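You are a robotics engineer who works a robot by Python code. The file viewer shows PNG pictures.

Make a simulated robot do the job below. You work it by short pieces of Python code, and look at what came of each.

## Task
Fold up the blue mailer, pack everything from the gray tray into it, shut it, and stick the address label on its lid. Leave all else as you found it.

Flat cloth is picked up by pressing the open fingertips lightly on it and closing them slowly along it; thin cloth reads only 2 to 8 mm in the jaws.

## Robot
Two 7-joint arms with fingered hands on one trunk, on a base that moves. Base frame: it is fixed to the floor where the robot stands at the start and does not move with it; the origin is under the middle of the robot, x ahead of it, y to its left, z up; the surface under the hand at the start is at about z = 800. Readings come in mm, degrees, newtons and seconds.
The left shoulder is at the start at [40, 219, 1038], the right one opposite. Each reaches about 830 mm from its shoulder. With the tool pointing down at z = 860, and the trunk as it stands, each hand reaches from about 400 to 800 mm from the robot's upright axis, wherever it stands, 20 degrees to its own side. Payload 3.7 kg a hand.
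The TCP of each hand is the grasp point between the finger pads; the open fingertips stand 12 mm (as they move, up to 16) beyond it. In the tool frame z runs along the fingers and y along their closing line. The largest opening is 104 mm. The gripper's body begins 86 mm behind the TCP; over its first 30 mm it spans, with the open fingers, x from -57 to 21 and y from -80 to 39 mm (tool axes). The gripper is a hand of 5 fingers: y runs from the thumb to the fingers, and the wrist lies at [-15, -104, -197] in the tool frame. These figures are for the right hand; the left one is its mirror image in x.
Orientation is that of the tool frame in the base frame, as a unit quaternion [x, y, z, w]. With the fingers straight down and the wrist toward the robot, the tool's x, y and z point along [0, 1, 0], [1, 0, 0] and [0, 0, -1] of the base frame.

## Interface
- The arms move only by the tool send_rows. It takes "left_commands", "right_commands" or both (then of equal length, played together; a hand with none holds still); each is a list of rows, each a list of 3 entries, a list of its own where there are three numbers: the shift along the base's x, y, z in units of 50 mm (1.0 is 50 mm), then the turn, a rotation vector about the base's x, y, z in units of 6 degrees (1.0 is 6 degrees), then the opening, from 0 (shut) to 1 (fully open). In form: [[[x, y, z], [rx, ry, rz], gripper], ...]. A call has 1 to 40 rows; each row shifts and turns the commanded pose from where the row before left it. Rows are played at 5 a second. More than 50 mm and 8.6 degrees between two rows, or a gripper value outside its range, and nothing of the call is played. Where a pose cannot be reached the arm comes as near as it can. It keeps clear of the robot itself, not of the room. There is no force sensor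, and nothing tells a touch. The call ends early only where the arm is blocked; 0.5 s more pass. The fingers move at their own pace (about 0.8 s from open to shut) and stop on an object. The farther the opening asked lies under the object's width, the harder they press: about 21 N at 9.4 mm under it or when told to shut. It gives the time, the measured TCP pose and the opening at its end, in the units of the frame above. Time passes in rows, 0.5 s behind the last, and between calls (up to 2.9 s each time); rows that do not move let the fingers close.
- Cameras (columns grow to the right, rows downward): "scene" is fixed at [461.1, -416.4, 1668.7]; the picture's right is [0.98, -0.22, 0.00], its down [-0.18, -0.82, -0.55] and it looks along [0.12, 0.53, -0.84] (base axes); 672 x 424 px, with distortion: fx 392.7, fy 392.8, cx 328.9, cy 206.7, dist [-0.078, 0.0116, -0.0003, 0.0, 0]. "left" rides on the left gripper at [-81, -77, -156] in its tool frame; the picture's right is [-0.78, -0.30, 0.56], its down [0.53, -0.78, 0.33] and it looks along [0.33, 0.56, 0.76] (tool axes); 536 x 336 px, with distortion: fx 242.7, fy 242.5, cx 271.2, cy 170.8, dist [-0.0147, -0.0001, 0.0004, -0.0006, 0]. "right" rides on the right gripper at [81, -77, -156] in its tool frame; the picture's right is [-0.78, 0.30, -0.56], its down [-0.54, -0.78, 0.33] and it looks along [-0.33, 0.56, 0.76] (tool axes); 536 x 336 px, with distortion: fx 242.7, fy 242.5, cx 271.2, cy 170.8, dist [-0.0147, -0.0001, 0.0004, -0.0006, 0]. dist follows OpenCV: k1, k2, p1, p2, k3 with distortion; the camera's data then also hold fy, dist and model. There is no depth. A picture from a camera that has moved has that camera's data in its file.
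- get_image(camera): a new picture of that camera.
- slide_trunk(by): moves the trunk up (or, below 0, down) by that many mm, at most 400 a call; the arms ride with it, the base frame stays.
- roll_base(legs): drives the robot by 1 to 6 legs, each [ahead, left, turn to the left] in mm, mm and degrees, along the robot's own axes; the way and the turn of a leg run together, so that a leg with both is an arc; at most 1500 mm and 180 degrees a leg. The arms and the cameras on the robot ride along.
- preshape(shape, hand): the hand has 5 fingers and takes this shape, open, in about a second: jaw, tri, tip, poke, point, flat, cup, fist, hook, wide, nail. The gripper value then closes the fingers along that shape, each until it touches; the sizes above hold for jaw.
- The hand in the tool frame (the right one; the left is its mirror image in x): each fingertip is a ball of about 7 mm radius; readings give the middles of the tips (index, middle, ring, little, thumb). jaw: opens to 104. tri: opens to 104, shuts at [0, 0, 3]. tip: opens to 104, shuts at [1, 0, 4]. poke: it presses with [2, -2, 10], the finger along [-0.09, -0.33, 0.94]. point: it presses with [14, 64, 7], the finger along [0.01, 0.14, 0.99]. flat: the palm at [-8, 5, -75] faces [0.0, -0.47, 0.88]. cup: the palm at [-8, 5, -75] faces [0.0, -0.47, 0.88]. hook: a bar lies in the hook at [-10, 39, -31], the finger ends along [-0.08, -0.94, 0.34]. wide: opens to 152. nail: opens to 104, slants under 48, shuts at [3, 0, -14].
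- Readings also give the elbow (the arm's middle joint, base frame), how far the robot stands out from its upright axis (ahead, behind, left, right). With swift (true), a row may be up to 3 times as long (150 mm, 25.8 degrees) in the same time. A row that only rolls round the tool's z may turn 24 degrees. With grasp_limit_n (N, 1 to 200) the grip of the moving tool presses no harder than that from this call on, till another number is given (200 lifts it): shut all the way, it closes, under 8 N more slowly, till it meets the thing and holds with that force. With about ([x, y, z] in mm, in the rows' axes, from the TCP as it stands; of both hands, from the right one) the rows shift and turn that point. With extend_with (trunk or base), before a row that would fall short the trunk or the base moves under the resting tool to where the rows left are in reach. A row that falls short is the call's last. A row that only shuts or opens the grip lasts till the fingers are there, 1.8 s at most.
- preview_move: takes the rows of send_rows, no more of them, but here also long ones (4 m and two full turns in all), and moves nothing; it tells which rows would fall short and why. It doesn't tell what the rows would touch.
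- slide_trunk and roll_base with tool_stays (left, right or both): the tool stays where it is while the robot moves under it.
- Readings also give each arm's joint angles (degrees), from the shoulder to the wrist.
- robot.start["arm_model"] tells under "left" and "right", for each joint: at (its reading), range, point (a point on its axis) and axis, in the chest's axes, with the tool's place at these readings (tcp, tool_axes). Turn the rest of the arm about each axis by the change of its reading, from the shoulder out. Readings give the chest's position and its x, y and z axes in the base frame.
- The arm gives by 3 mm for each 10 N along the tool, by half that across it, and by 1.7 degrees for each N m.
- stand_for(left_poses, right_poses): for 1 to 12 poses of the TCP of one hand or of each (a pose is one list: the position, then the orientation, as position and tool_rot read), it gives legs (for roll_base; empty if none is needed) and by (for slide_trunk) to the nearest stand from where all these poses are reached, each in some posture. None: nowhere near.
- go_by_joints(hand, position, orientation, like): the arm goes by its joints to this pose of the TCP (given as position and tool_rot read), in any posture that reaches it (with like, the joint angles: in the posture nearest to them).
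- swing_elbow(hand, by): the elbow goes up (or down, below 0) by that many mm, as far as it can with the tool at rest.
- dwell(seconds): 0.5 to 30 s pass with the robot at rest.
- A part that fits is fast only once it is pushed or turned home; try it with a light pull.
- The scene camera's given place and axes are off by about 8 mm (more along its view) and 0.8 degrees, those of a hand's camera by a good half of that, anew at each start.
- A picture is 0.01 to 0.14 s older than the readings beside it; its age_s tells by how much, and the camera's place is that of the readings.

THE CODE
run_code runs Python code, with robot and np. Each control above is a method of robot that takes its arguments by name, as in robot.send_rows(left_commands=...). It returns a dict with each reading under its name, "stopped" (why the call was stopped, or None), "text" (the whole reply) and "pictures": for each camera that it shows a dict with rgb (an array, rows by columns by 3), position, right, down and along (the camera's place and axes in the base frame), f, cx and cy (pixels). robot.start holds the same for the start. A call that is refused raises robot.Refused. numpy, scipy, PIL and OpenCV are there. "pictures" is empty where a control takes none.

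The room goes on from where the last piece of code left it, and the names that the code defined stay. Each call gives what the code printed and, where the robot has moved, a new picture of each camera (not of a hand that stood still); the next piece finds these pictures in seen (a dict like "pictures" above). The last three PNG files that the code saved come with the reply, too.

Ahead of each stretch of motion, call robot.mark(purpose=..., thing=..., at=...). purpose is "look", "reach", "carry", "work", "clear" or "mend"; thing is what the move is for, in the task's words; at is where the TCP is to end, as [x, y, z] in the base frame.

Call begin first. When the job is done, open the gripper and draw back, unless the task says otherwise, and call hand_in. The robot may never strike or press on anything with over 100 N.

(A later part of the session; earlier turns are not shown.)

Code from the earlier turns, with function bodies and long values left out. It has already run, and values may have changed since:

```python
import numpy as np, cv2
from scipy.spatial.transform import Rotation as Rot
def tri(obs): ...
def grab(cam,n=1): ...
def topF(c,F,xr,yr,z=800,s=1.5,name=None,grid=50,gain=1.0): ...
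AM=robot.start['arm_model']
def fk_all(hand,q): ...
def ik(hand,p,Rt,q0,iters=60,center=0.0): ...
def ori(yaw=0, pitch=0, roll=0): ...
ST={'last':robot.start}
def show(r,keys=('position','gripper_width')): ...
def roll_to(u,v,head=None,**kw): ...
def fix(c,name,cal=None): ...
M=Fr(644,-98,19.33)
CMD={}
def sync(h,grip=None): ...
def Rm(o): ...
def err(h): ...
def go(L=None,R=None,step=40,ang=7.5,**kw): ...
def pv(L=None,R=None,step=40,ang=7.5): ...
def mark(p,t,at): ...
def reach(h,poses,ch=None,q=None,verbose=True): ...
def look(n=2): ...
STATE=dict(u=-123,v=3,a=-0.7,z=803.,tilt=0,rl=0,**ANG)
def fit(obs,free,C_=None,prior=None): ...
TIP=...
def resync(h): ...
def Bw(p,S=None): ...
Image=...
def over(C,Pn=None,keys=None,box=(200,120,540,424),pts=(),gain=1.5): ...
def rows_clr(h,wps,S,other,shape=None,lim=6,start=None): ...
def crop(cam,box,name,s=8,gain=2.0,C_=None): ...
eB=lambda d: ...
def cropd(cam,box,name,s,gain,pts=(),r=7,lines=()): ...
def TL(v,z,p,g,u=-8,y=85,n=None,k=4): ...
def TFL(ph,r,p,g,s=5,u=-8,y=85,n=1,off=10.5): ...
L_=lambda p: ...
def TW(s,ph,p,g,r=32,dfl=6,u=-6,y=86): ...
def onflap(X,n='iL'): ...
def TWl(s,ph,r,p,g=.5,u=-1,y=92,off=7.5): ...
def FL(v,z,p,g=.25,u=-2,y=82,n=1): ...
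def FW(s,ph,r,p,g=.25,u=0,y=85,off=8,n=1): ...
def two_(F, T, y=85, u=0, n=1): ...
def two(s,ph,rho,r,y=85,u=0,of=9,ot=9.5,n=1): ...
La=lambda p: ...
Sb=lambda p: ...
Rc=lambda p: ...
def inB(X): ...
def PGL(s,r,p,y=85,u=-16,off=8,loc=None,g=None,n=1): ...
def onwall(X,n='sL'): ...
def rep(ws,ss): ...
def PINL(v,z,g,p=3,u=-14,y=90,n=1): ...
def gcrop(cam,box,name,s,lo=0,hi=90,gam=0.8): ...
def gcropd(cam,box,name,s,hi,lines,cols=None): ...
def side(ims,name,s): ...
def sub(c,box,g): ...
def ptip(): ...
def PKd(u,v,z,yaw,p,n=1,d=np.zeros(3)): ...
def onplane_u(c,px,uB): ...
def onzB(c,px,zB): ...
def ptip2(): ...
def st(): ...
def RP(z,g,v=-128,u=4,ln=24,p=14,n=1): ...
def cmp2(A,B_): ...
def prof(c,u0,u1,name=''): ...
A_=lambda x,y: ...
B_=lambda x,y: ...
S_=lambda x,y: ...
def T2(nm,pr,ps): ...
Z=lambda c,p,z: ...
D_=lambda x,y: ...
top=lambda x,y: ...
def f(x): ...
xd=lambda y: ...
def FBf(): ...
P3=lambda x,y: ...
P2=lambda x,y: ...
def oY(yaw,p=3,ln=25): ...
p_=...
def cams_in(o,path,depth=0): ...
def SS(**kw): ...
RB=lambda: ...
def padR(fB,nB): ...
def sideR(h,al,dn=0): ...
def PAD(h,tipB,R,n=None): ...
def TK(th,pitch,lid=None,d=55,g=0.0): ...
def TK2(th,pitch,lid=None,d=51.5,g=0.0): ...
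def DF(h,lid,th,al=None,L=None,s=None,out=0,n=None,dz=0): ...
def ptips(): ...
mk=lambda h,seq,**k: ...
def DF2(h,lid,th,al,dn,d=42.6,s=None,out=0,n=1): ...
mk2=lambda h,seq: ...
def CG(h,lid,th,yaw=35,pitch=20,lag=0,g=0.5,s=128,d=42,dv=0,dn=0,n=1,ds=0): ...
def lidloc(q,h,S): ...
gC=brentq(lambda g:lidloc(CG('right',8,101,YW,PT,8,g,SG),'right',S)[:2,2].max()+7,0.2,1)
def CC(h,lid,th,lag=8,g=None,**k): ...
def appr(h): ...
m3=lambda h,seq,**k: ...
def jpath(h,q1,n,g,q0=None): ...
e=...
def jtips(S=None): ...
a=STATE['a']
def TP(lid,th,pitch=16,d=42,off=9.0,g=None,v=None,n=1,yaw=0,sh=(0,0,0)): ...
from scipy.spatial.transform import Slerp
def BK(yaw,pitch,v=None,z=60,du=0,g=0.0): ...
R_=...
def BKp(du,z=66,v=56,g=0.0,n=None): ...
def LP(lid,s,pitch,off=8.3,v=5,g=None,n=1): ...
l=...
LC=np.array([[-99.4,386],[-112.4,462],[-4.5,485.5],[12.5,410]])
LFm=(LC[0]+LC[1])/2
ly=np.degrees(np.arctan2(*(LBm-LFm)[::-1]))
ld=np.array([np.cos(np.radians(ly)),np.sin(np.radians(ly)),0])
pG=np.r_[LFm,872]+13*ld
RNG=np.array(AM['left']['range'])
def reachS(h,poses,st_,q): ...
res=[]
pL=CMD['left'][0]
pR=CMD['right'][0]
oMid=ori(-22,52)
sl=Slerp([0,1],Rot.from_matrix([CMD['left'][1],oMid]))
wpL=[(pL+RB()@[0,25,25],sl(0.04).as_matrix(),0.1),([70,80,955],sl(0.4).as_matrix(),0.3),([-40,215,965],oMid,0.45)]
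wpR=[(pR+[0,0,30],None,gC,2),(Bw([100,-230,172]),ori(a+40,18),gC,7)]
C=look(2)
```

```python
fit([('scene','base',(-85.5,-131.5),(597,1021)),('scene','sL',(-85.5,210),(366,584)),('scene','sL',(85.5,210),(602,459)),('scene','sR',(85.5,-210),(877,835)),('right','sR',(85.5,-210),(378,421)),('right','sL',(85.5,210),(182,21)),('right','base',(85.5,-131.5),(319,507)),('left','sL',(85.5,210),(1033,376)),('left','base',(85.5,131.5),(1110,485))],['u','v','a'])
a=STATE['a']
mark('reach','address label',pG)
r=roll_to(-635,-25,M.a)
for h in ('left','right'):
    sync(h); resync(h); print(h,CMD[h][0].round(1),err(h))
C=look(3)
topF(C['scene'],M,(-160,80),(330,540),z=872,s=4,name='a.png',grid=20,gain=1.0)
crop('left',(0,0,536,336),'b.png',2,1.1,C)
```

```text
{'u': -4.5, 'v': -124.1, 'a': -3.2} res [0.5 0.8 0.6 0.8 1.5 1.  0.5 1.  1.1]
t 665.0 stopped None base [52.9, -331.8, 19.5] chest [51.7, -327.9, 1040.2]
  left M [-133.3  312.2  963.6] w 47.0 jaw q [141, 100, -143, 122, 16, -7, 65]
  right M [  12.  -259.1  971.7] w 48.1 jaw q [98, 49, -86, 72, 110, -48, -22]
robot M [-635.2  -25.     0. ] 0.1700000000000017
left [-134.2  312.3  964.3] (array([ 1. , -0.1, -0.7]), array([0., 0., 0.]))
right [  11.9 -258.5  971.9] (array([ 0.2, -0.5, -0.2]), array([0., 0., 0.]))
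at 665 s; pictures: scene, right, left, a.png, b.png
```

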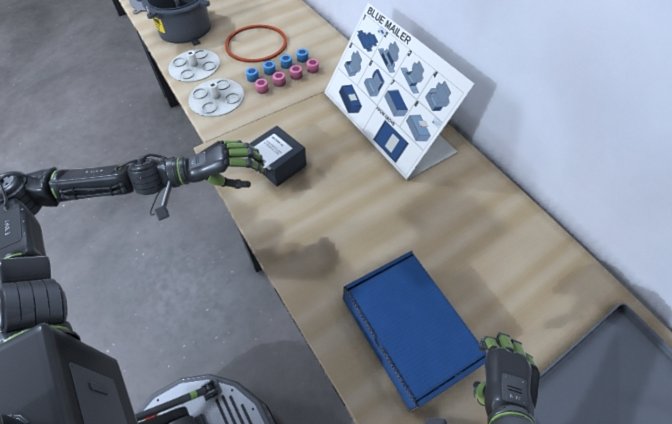

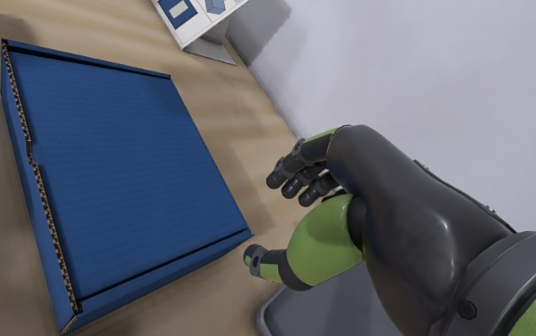

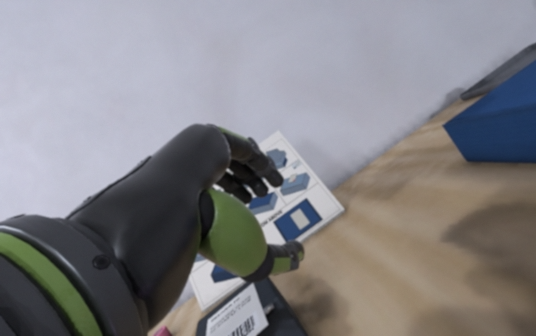

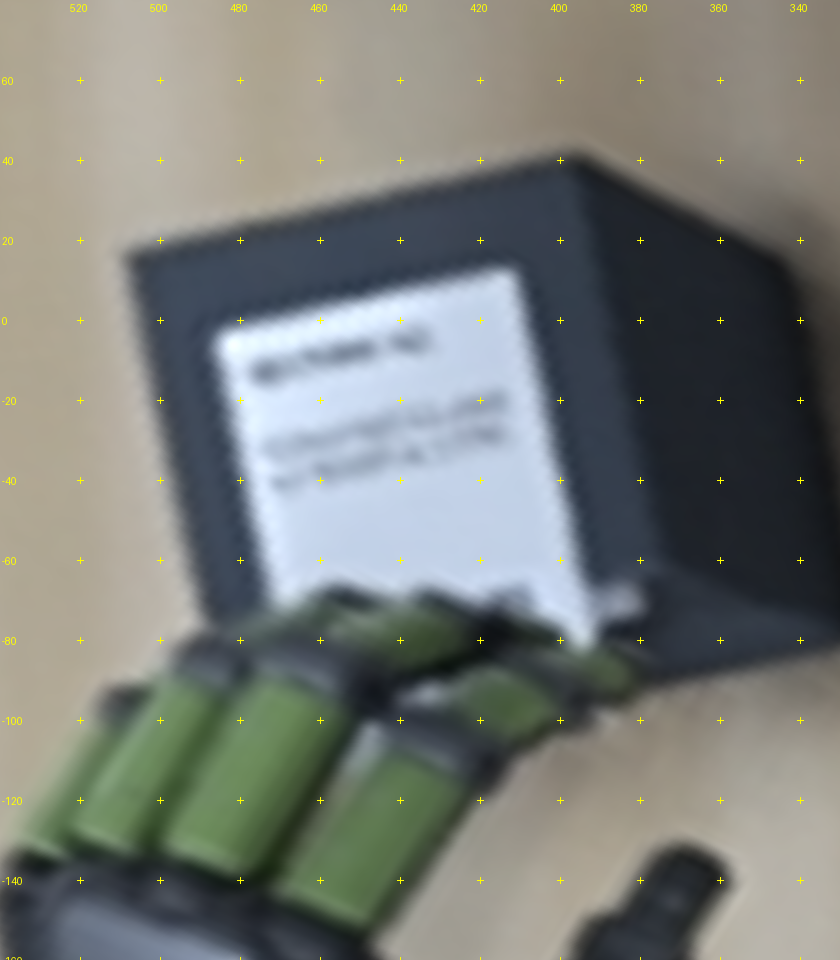

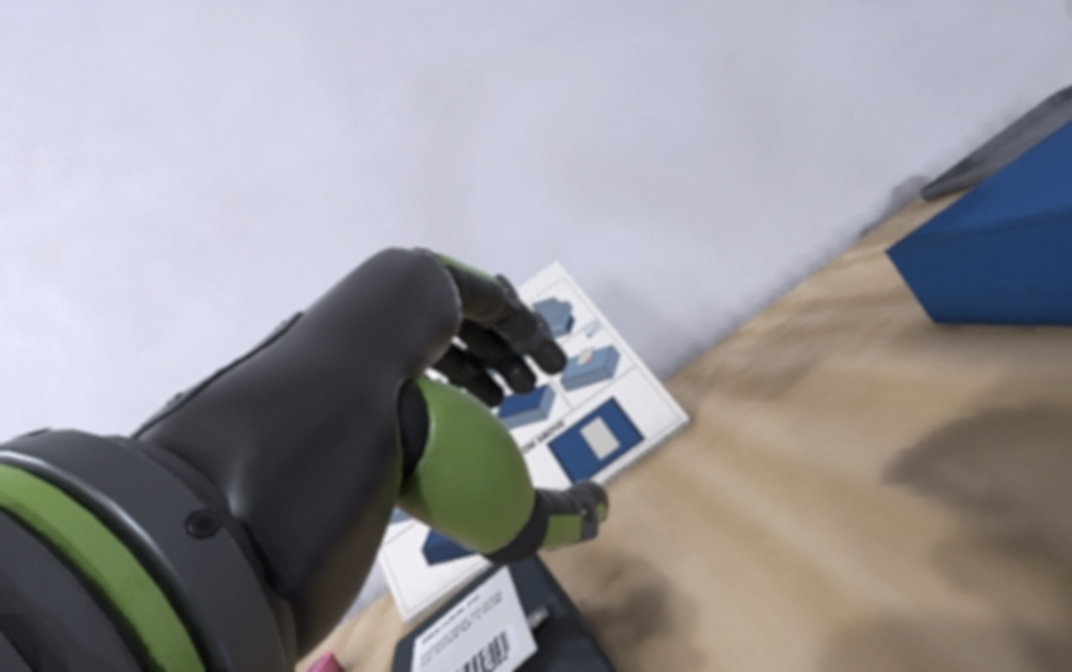

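```python
Cs_=fix(grab('scene',10),'scene'); Cl_=fix(grab('left',10),'left')
src=np.float32([[362.5,2.5],[474,84.5],[406.5,179.5],[323.5,92]]); Wd,Hd_=1100,900
Hm=cv2.getPerspectiveTransform(src,np.float32([[0,0],[Wd,0],[Wd,Hd_],[0,Hd_]]))
Image.fromarray(cv2.warpPerspective(Cs_['rgb'],Hm,(Wd,Hd_),flags=cv2.INTER_CUBIC)).save('a.png')
Image.fromarray(Cl_['rgb']).crop((240,150,360,260)).resize((1080,990),Image.BICUBIC).save('b.png')
```

```text
at 665 s; pictures: a.png, b.png
```

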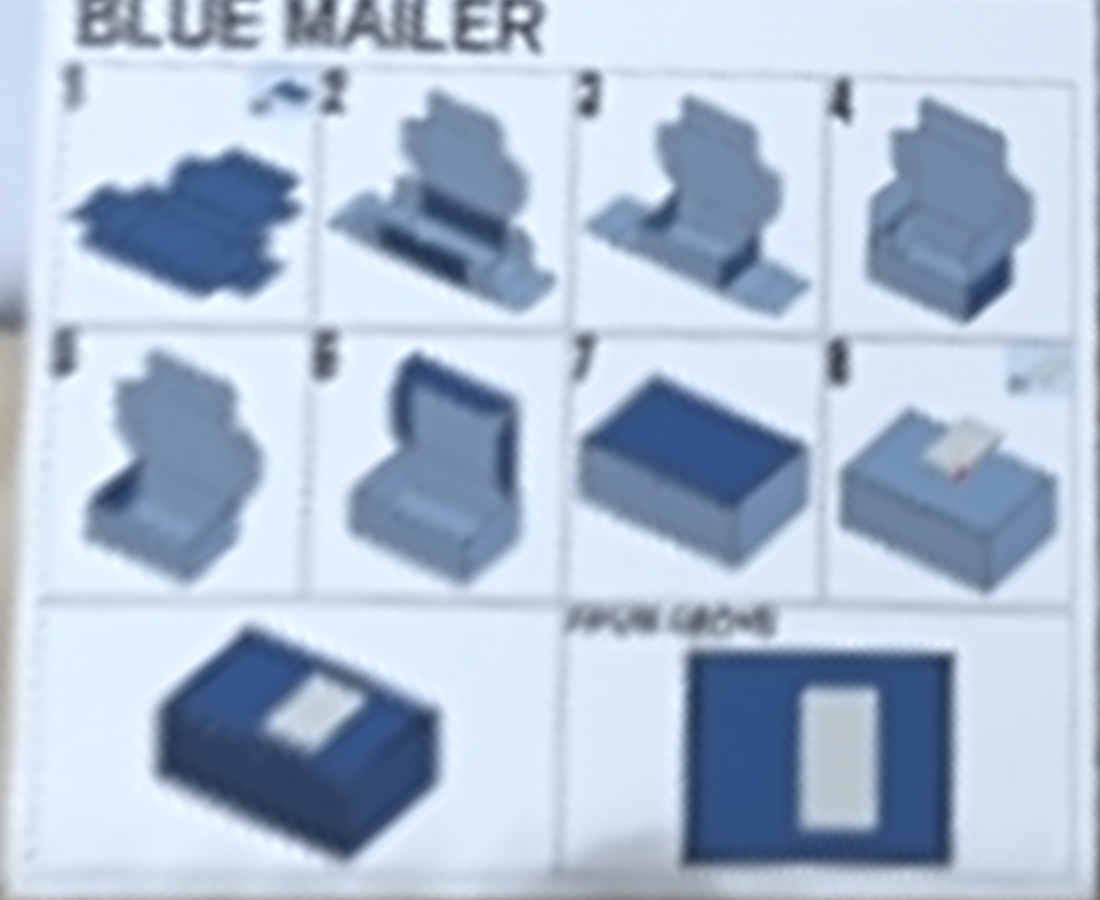

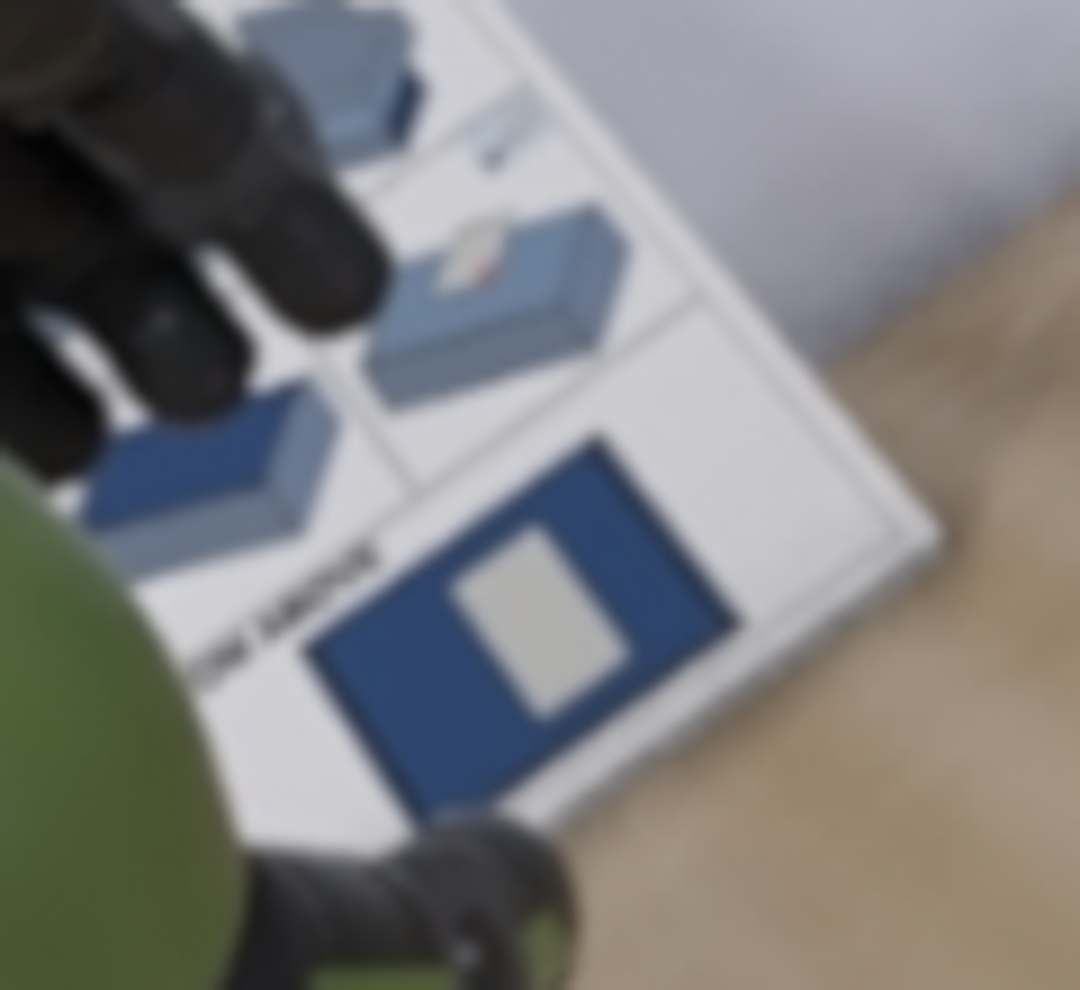

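```python
print(TIP.keys())
YG=5; PG=72
oG=ori(YG,PG); pH=pG-48*ld+[0,0,6]
wp=[([-170,385,925],ori(-8,64),0.45),(pH,oG,0.4)]
wp2=[(pG,oG,0.4),(pG-60*ld+[0,0,45],oG,0.0),([-120,200,945],ori(-3,72),0.0),(Bw([-42,-19.5,135]),ori(a+YG-ly,PG),0.0),(Bw([-42,-19.5,110]),None,0.0)]
pv(L=wp+wp2,step=48,ang=8.2)
o=reach('left',[(pH,oG)],q=[10,75,-38,105,-70,-50,140])
for p in jpath('left',o[0][0],8,0.4): print(p[0].round(),end=' ')
```

```text
dict_keys(['jaw', 'nail', 'wide', 'flat', 'poke'])
23 every row is in reach
left fingertips at the last pose, as now bent (base frame): [[660.0, -252.0, 940.0], [658.0, -235.0, 940.0], [652.0, -220.0, 942.0], [638.0, -206.0, 948.0], [640.0, -249.0, 883.0]]
left [-140, 417, 878]  [0, 86, -38, 111, -73, -62, 148] ok 0 0 elb [-580, 513, 1006] wr [-360, 412, 840]
[-129.  355.  931.] [-125.  390.  909.] [-121.  416.  896.] [-116.  430.  889.] [-113.  435.  885.] [-114.  433.  882.] [-123.  426.  880.] [-140.  417.  878.]
at 665 s; pictures: scene
```

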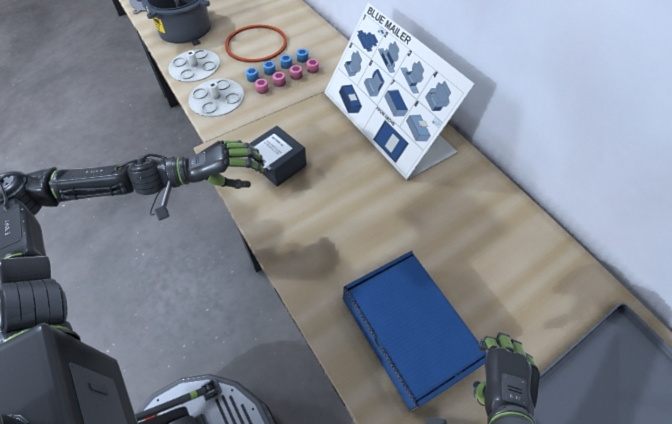

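```python
r=robot.preshape(shape='tri',hand='left'); show(r); CMD['left'][2]=1.0
TIP['tri']=TIP['jaw']
r=go(L=wp,step=48,ang=8.2)
print(r['left_fingertips'])
C=look(3)
LZ=[np.r_[c,872] for c in LC]
cropd('left',(140,90,440,336),'a.png',4,1.2,lines=[LZ+LZ[:1]])
cropd('scene',(160,90,330,220),'b.png',6,1.0,lines=[LZ+LZ[:1]])
```

```text
t 665.9 stopped None base [53.0, -331.8, 19.5] chest [51.6, -327.8, 1040.2]
  left M [-133.2  312.2  963.7] w 96.2 tri q [141, 100, -143, 122, 16, -7, 65]
  right M [  12.  -259.   971.7] w 48.1 jaw q [98, 49, -86, 72, 110, -48, -22]
t 669.3 stopped None base [53.0, -331.8, 19.5] chest [53.2, -328.3, 1041.6]
  left M [-141.3  415.7  878.7] w 39.5 tri q [104, 86, -148, 112, -70, -69, 150]
  right M [  11.9 -258.9  971.7] w 48.1 jaw q [98, 49, -86, 72, 110, -48, -22]
  err left [-1.2 -0.9  0.7] [-0.3  0.1  0.2] tips [[-128.0, 409.7, 903.6], [-129.8, 425.9, 904.3], [-146.6, 415.1, 850.5]]
[[-7.3, 27.6, 4.3], [9.0, 28.2, 3.8], [25.2, -6.8, -55.0], [35.7, -8.2, -60.8], [0.0, -28.5, 3.7]]
at 669 s; pictures: scene, left, a.png, b.png
```

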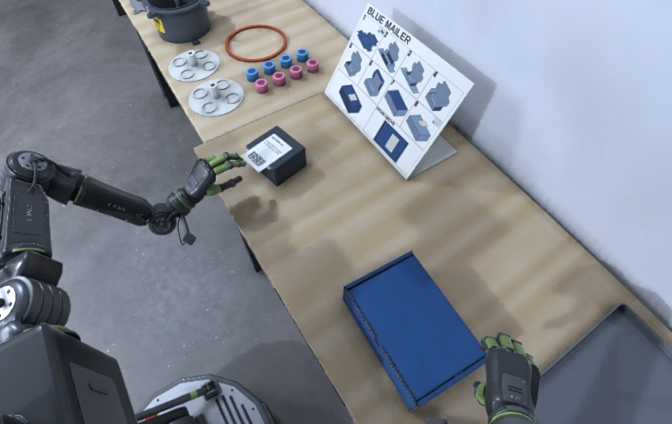

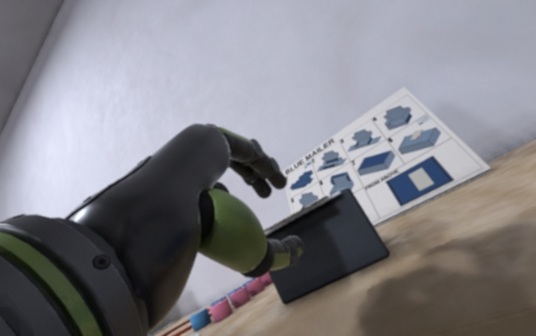

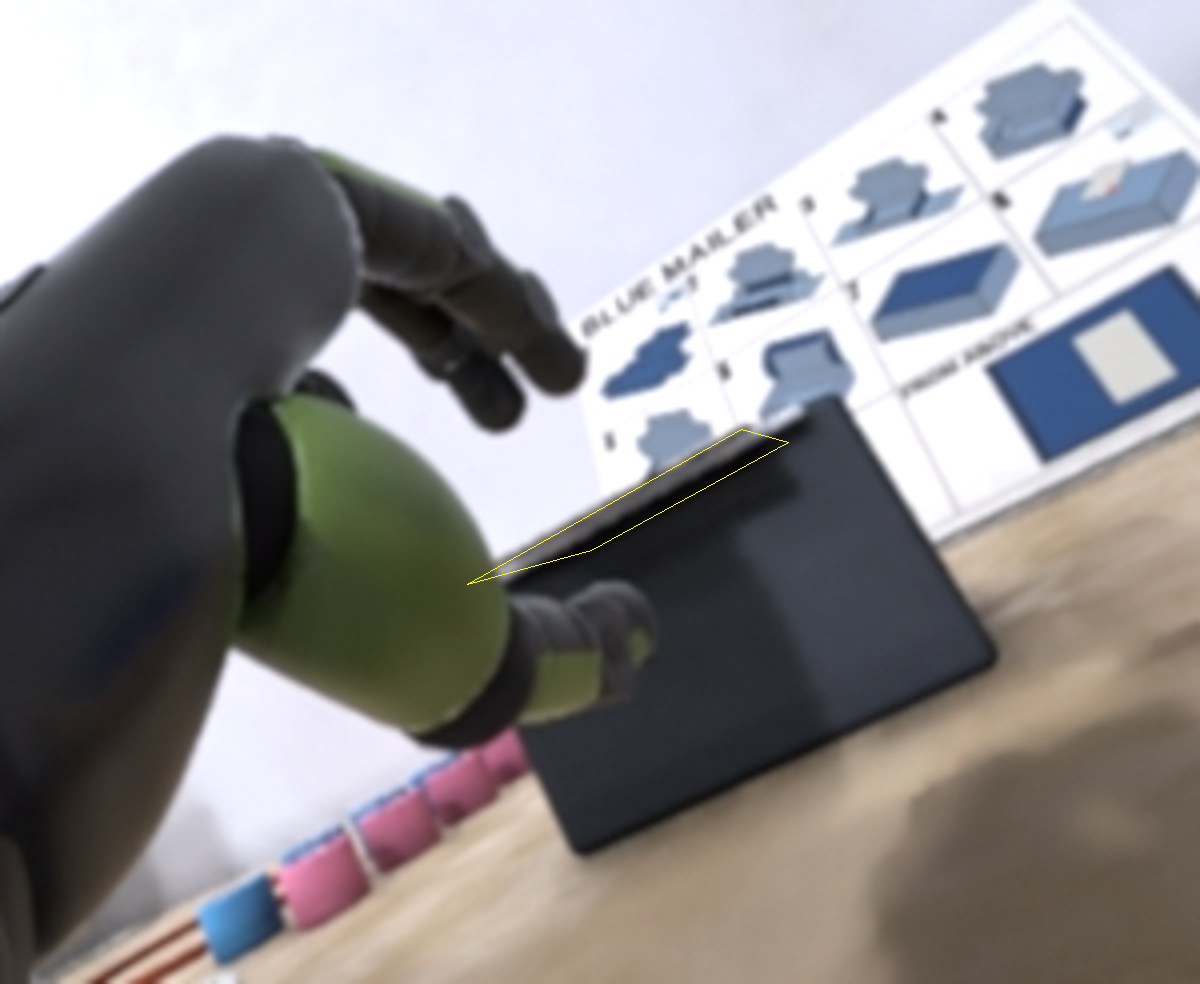

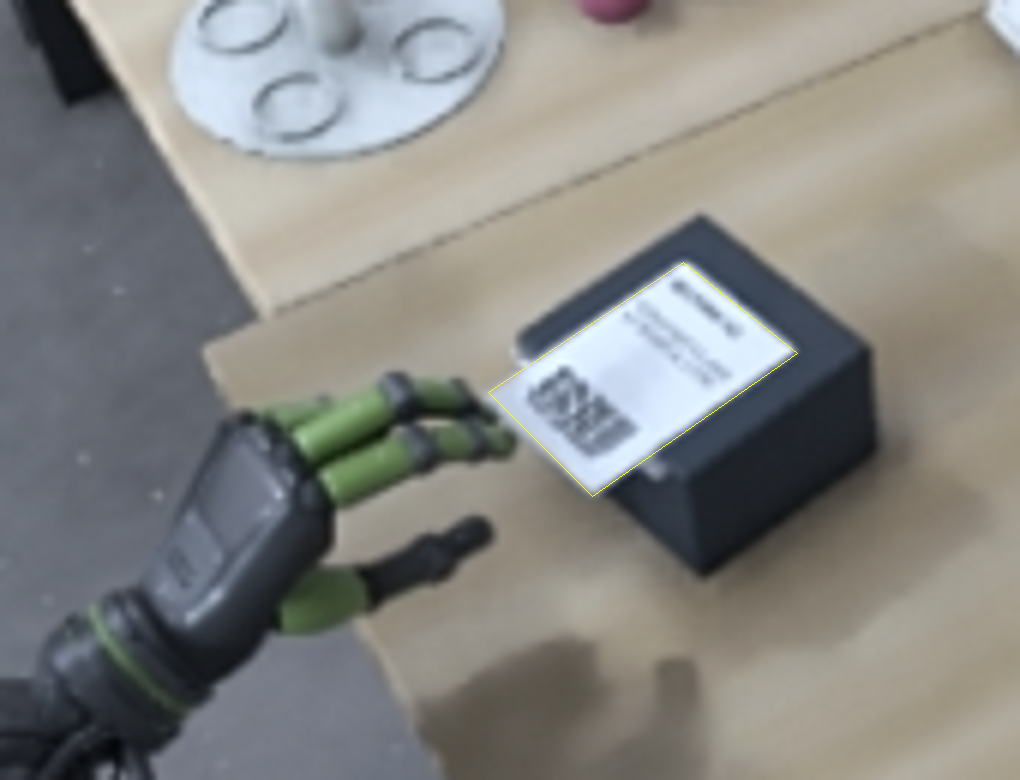

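```python
pG=np.r_[LFm,873]+12.5*ld
pv(L=[(pG,oG,0.3),(pG-50*ld+[0,0,40],oG,0.0)])
r=go(L=[(pG-14*ld+[0,0,1],oG,0.36,1),(pG,oG,0.28,2),(None,None,0.0,1)],grasp_limit_n=10)
print(r['left_fingertips'])
C=look(2)
cropd('left',(140,90,440,336),'a.png',4,1.2,lines=[LZ+LZ[:1]])
cropd('scene',(160,90,330,220),'b.png',6,1.0,lines=[LZ+LZ[:1]])
```

```text
4 every row is in reach
left fingertips at the last pose, as now bent (base frame): [[386.0, 245.0, 939.0], [379.0, 260.0, 939.0], [312.0, 247.0, 924.0], [302.0, 255.0, 924.0], [366.0, 245.0, 886.0]]
t 672.1 stopped None base [53.0, -331.8, 19.5] chest [51.2, -328.0, 1039.3]
  left M [-93.3 425.7 872.8] w 2.4 tri q [94, 78, -136, 103, -66, -68, 154]
  right M [  12.  -259.1  971.7] w 48.1 jaw q [98, 49, -85, 72, 109, -48, -22]
  err left [ 0.4 -1.  -0.2] [-0.2 -0.   0.2] tips [[-86.9, 418.3, 880.9], [-87.1, 434.9, 880.4], [-92.3, 425.7, 868.2]]
[[-7.9, 9.4, 2.9], [8.6, 9.4, 4.3], [25.1, -6.8, -56.9], [36.4, -7.2, -63.2], [0.0, -4.1, 2.3]]
at 672 s; pictures: scene, left, a.png, b.png
```

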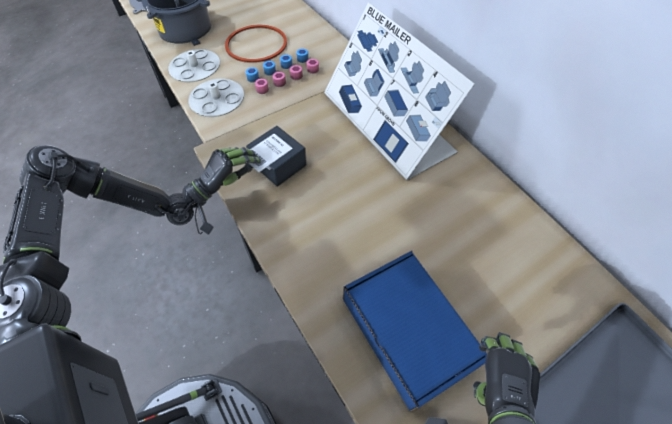

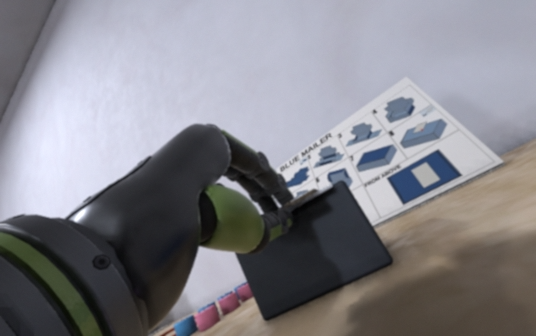

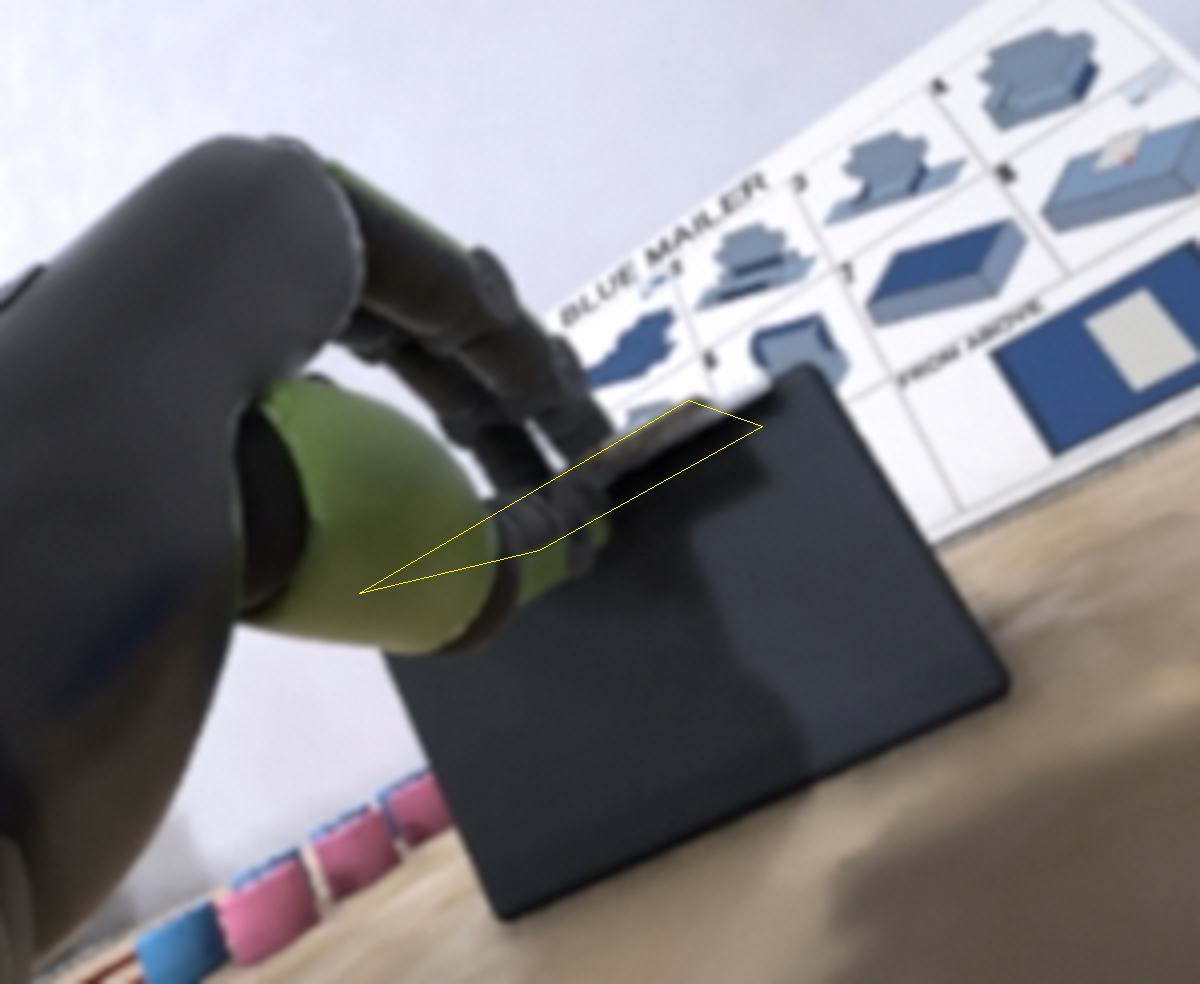

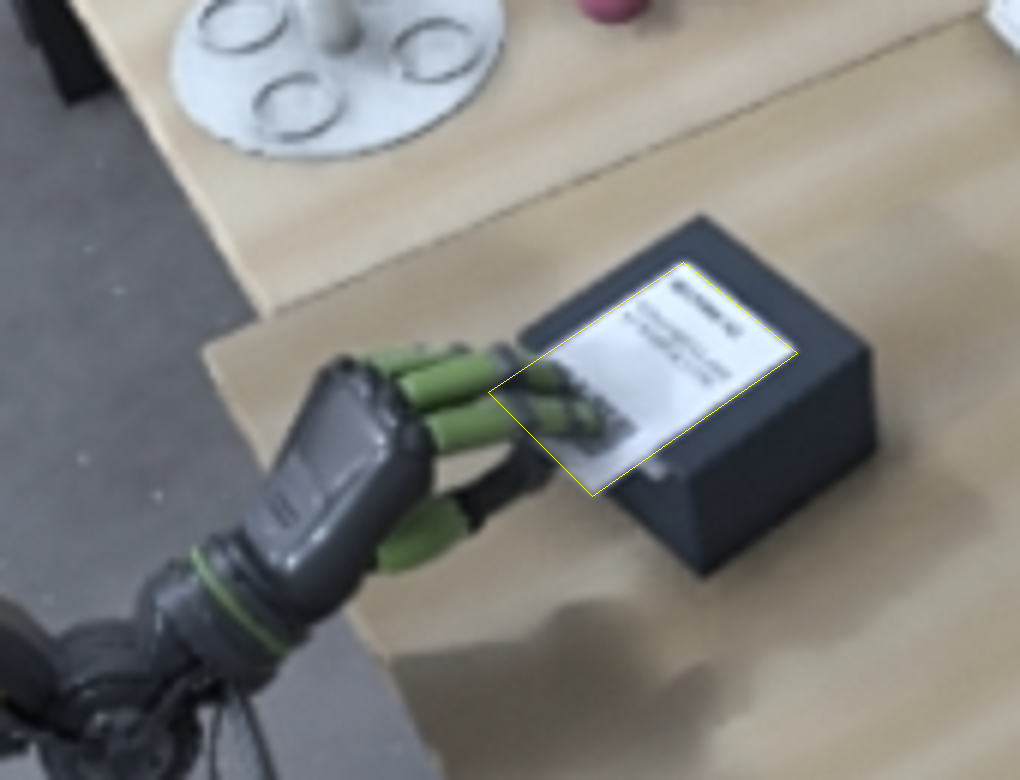

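```python
mark('carry','address label',Bw([-42,-19.5,110]))
r=go(L=[(pG-2*ld+[0,0,5],oG,0.0,1),(pG-5*ld+[0,0,11],oG,0.0,1),(pG-9*ld+[0,0,18],oG,0.0,1)])
print(r['left_fingertips'])
C=look(2)
cropd('left',(140,90,440,336),'a.png',4,1.2,lines=[LZ+LZ[:1]])
cropd('scene',(160,90,330,220),'b.png',6,1.0,lines=[LZ+LZ[:1]])
```

```text
t 673.2 stopped None base [52.9, -331.8, 19.5] chest [53.5, -328.0, 1036.3]
  left M [-102.8  424.7  889.5] w 1.5 tri q [95, 83, -133, 107, -67, -63, 151]
  right M [  12.1 -258.8  971.8] w 48.1 jaw q [98, 49, -85, 72, 110, -48, -22]
  err left [-0.3 -0.1 -1.5] [-0.2  0.1  0.1] tips [[-96.0, 417.4, 895.8], [-97.4, 434.0, 895.0], [-102.5, 424.3, 886.6]]
[[-7.9, 7.9, 3.9], [8.8, 7.2, 4.2], [25.5, -6.5, -64.2], [36.4, -6.2, -70.5], [-0.4, -2.7, 1.2]]
at 673 s; pictures: scene, left, a.png, b.png
```

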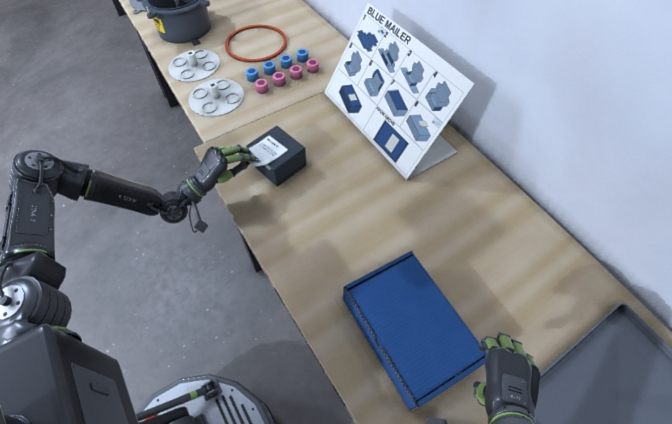

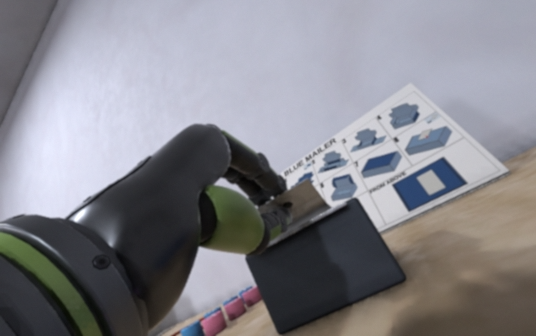

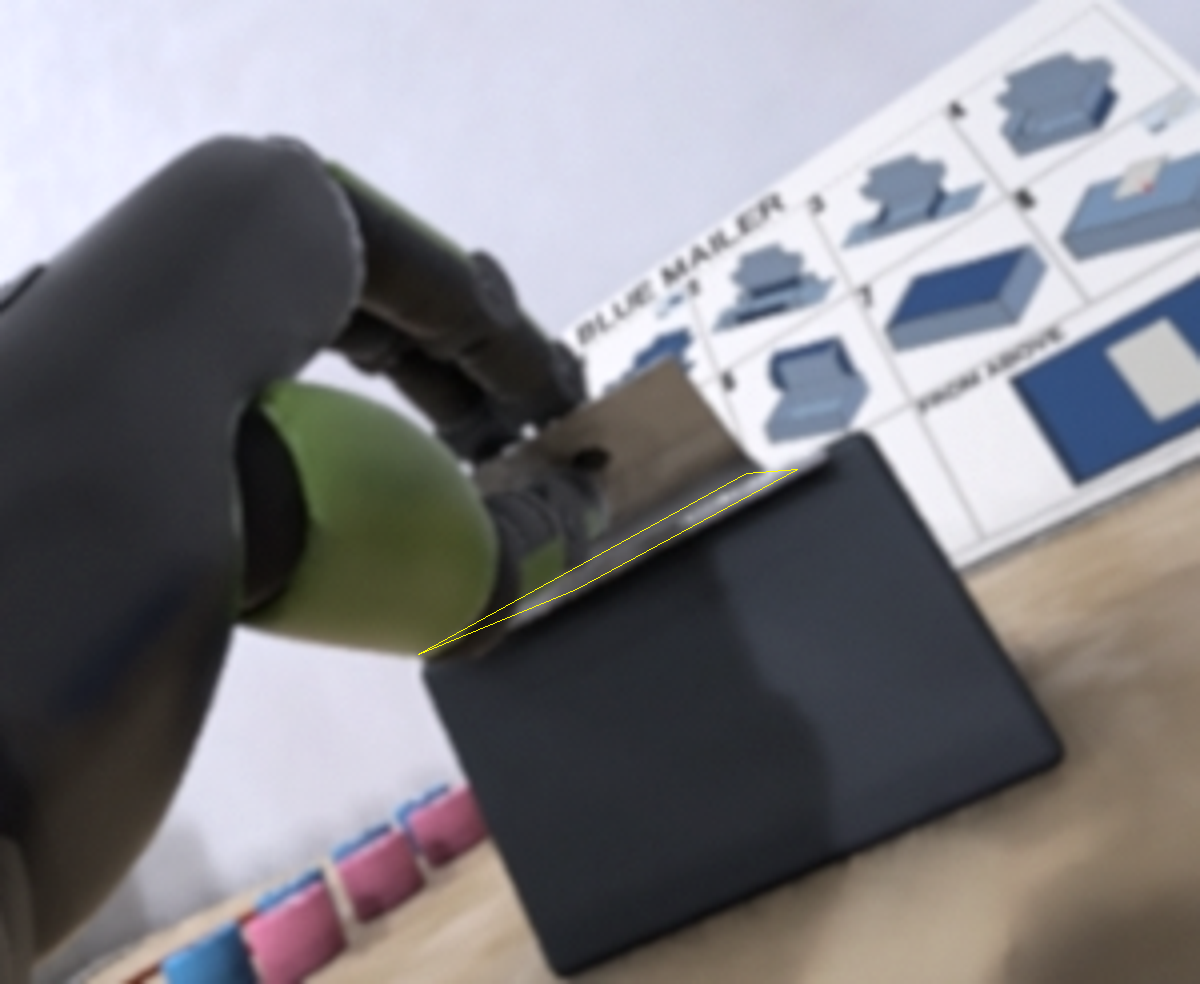

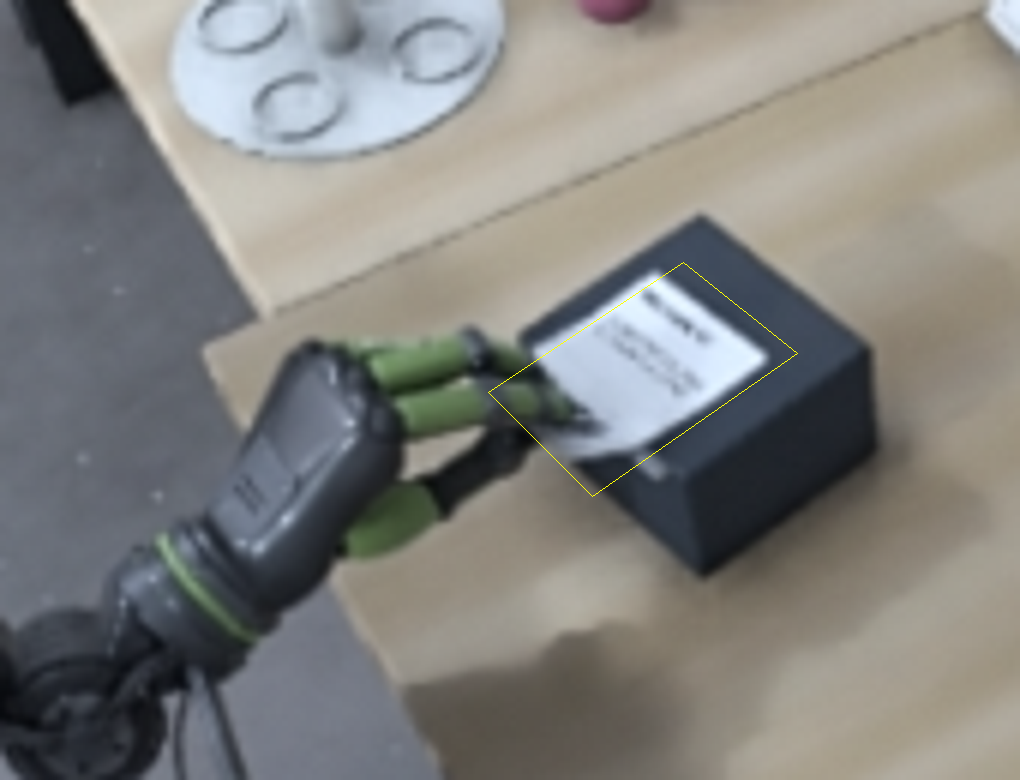

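```python
YP=a+YG-ly; print(YP)
wp=[(pG-22*ld+[0,0,55],oG,0.0,2),([-125,395,975],ori(4,75),0.0),([-115,200,990],ori(-2,76),0.0),(Bw([-55,40,185]),ori(YP+1,76),0.0),(Bw([-42,-19.5,178]),ori(YP,76),0.0,2)]
rows_clr('left',wp,STATE,CMD['right'],shape='jaw',lim=20)
pv(L=wp+[(Bw([-42,-19.5,115]),None,0.0)],step=45)
```

```text
-10.378089944864481
0 l:DISP 19 thumb
1 
2 
3 
4 
5 
6 
7 
8 
9 
10 
11 
12 
13 
14 
15 
16 
17 
18 
20 every row is in reach
left fingertips at the last pose, as now bent (base frame): [[653.0, -254.0, 924.0], [650.0, -238.0, 923.0], [579.0, -233.0, 927.0], [572.0, -222.0, 929.0], [646.0, -247.0, 914.0]]
at 673 s; pictures: scene
```

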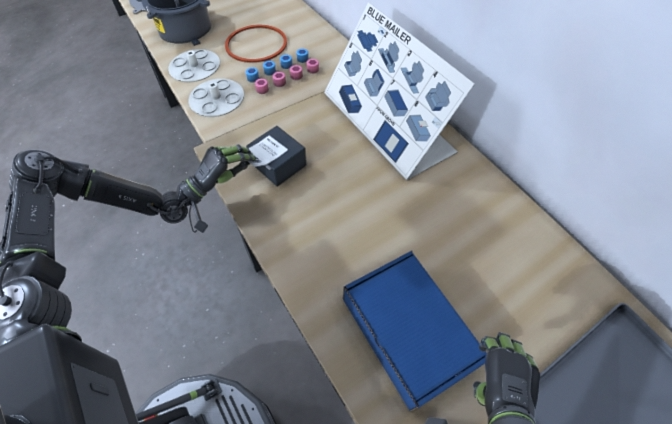

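```python
r=go(L=wp[:2],step=45)
print(r['left_fingertips'])
C=look(2)
crop('left',(140,90,440,336),'a.png',4,1.2,C)
crop('scene',(140,70,330,220),'b.png',6,1.0,C)
```

```text
t 675.1 stopped None base [53.0, -331.8, 19.5] chest [52.5, -328.1, 1040.0]
  left M [-125.6  396.3  974.4] w 0.9 tri q [101, 93, -124, 120, -63, -53, 140]
  right M [  12.1 -259.   971.8] w 48.1 jaw q [97, 49, -85, 72, 109, -48, -22]
  err left [-0.6  1.3 -0.6] [-0.  -0.3  0. ] tips [[-119.4, 388.2, 981.9], [-120.3, 405.5, 980.3], [-124.4, 396.1, 970.1]]
[[-8.5, 8.7, 3.5], [8.8, 7.2, 4.2], [25.4, -3.4, -66.4], [37.2, -5.1, -71.4], [-0.3, -3.9, 2.2]]
at 675 s; pictures: scene, left, a.png, b.png
```

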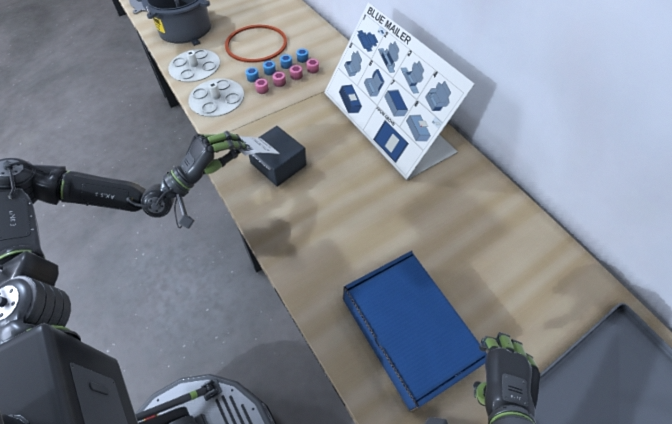

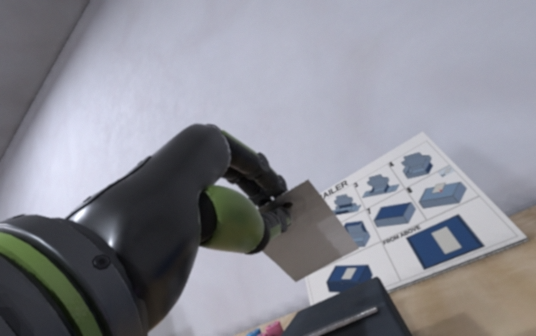

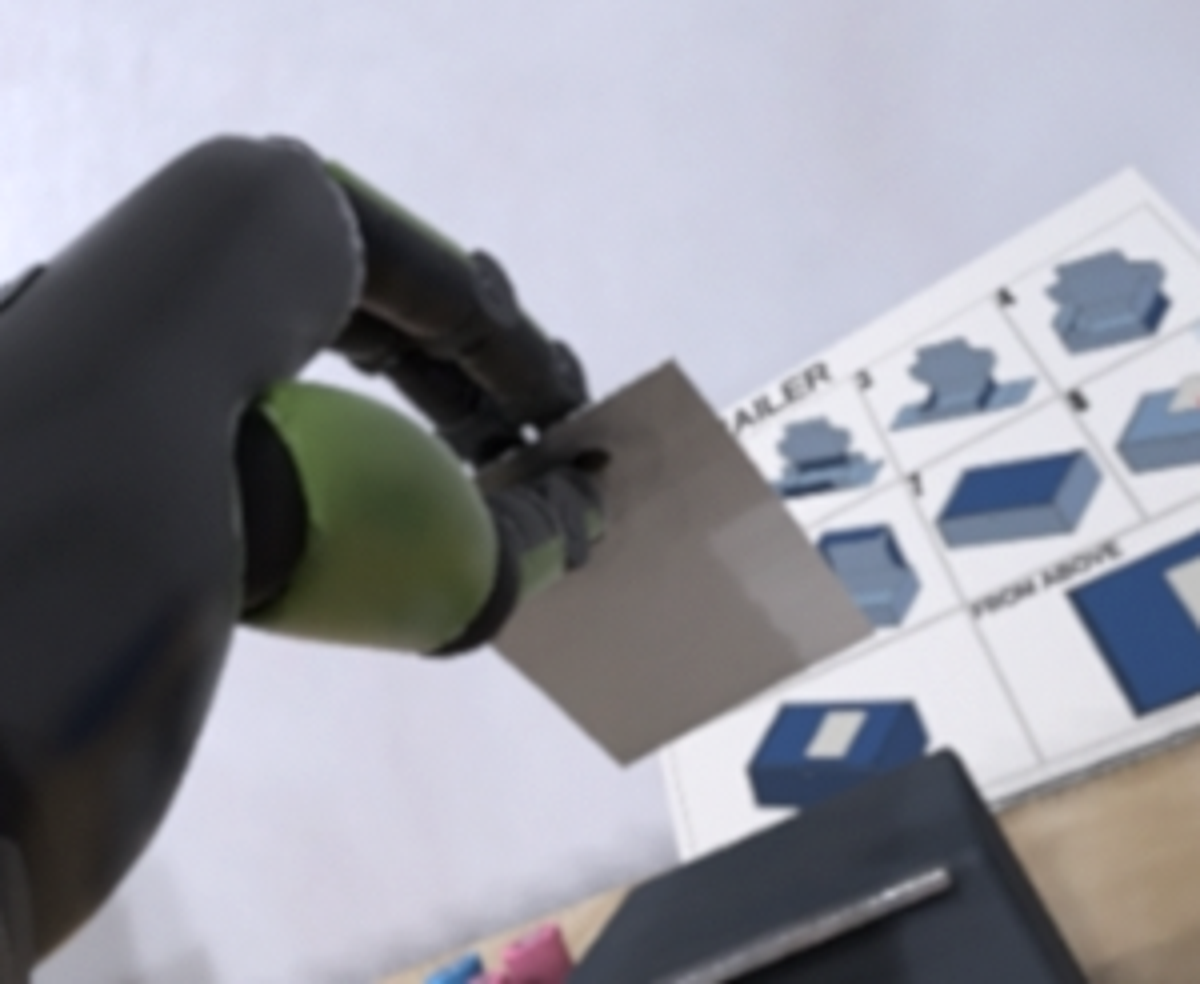

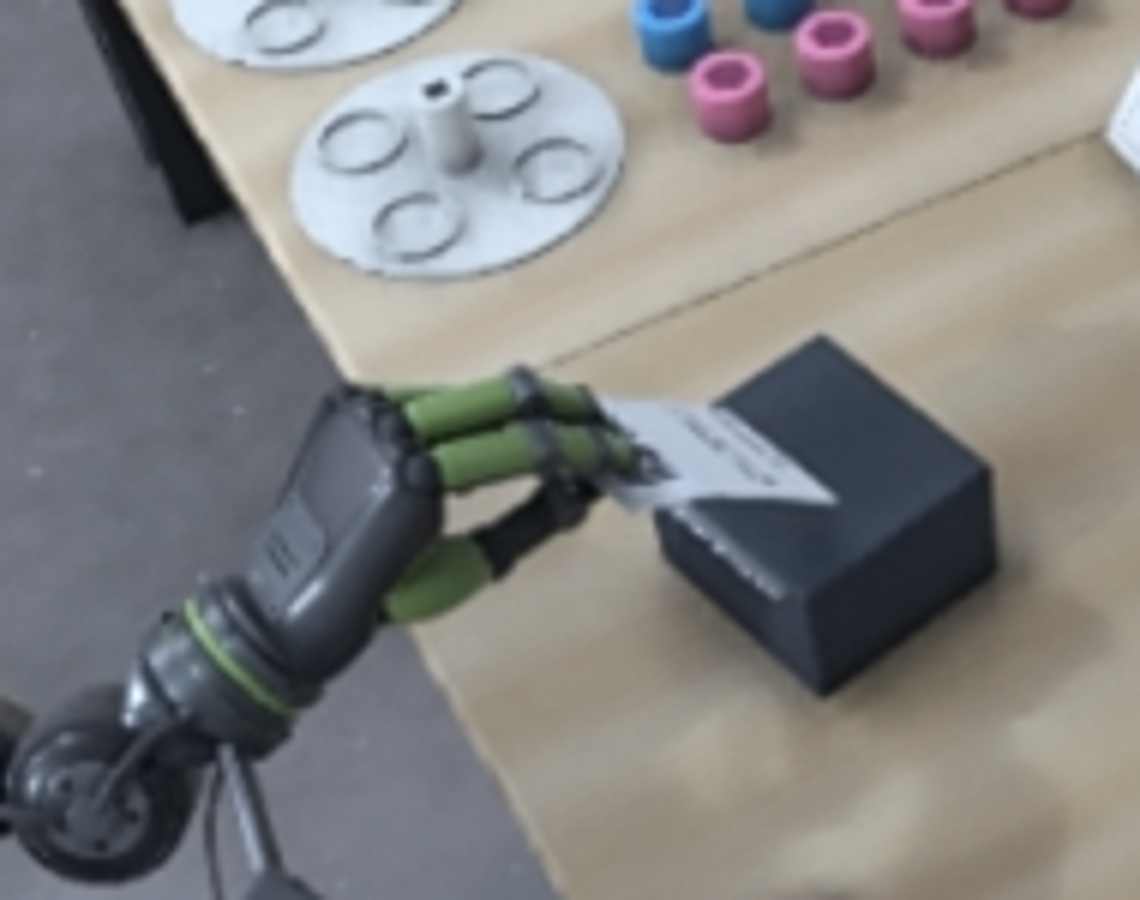

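```python
def t2(pl,ps): return M.l(tri([(C['left'],np.array(pl)-0.5),(C['scene'],np.array(ps)-0.5)]))
FRc=t2((358.5,247.3),(280,153.5)); FLc=t2((296,282),(258,137.2)); NRc=t2((307.8,179.5),(245.3,155.2))
print(FRc.round(1),FLc.round(1),NRc.round(1),np.linalg.norm(FRc-FLc),np.linalg.norm(FRc-NRc))
def curpose(h): r=ST['last']; return M.l(r[h+'_position']),M.R.T@Rot.from_quat(r[h+'_tool_rot']).as_matrix()
p_,R_=curpose('left'); LOC=np.array([R_.T@(x-p_) for x in (FRc,FLc,NRc)]); print(LOC.round(1))
e=FLc-FRc; l=FRc-NRc; print('edge yaw',np.degrees(np.arctan2(-e[0],e[1])),'edge roll',np.degrees(np.arcsin(e[2]/np.linalg.norm(e))),'side yaw',np.degrees(np.arctan2(l[1],l[0])),'slope',np.degrees(np.arcsin(l[2]/np.linalg.norm(l))))
```

```text
Traceback (most recent call last):
  File "code437", line 2, in <module>
    FRc=t2((358.5,247.3),(280,153.5)); FLc=t2((296,282),(258,137.2)); NRc=t2((307.8,179.5),(245.3,155.2))
  File "code437", line 1, in t2
    def t2(pl,ps): return M.l(tri([(C['left'],np.array(pl)-0.5),(C['scene'],np.array(ps)-0.5)]))
                          ~~~^^^^^^^^^^^^^^^^^^^^^^^^^^^^^^^^^^^^^^^^^^^^^^^^^^^^^^^^^^^^^^^^^^^
  File "code4", line 5, in l
    def l(s,p): return (np.asarray(p,float)-s.o)@s.R
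                        ~~~~~~~~~~^^^^^^^^^
ValueError: setting an array element with a sequence. The requested array has an inhomogeneous shape after 1 dimensions. The detected shape was (2,) + inhomogeneous part.
at 675 s; pictures: none, as the robot has not moved
```

```python
def t2(pl,ps,c1='left',c2='scene'):
    o=tri([(C[c1],np.array(pl)-0.5),(C[c2],np.array(ps)-0.5)]); print('res',np.round(o[1],1)); return M.l(o[0])
FRc=t2((358.5,247.3),(280,153.5)); FLc=t2((296,282),(258,137.2)); NRc=t2((307.8,179.5),(245.3,155.2))
print(FRc.round(1),FLc.round(1),NRc.round(1),np.linalg.norm(FRc-FLc),np.linalg.norm(FRc-NRc))
def curpose(h): r=ST['last']; return M.l(r[h+'_position']),M.R.T@Rot.from_quat(r[h+'_tool_rot']).as_matrix()
p_,R_=curpose('left'); LOC=np.array([R_.T@(x-p_) for x in (FRc,FLc,NRc)]); print(LOC.round(1))
e=FLc-FRc; l=FRc-NRc; print('edge yaw',np.degrees(np.arctan2(-e[0],e[1])),'edge roll',np.degrees(np.arcsin(e[2]/np.linalg.norm(e))),'side yaw',np.degrees(np.arctan2(l[1],l[0])),'slope',np.degrees(np.arcsin(l[2]/np.linalg.norm(l))))
```

```text
res [[ 0.1  0. ]
 [-0.  -0. ]]
res [[-4.  -0.7]
 [ 1.2  1.1]]
res [[-1.1 -0.1]
 [ 0.3  0.3]]
[-39.  374.7 919.7] [-59.5 448.7 918.5] [-127.6  358.4  983.2] 76.84950272617743 110.18935905134164
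[[-27.6 -31.4  96. ]
 [ 47.7 -36.3  81.5]
 [-37.7   7.3  -6.7]]
edge yaw 15.489862604203845 edge roll -0.87042065249053 side yaw 10.43064693938067 slope -35.1913326324749
at 675 s; pictures: none, as the robot has not moved
```

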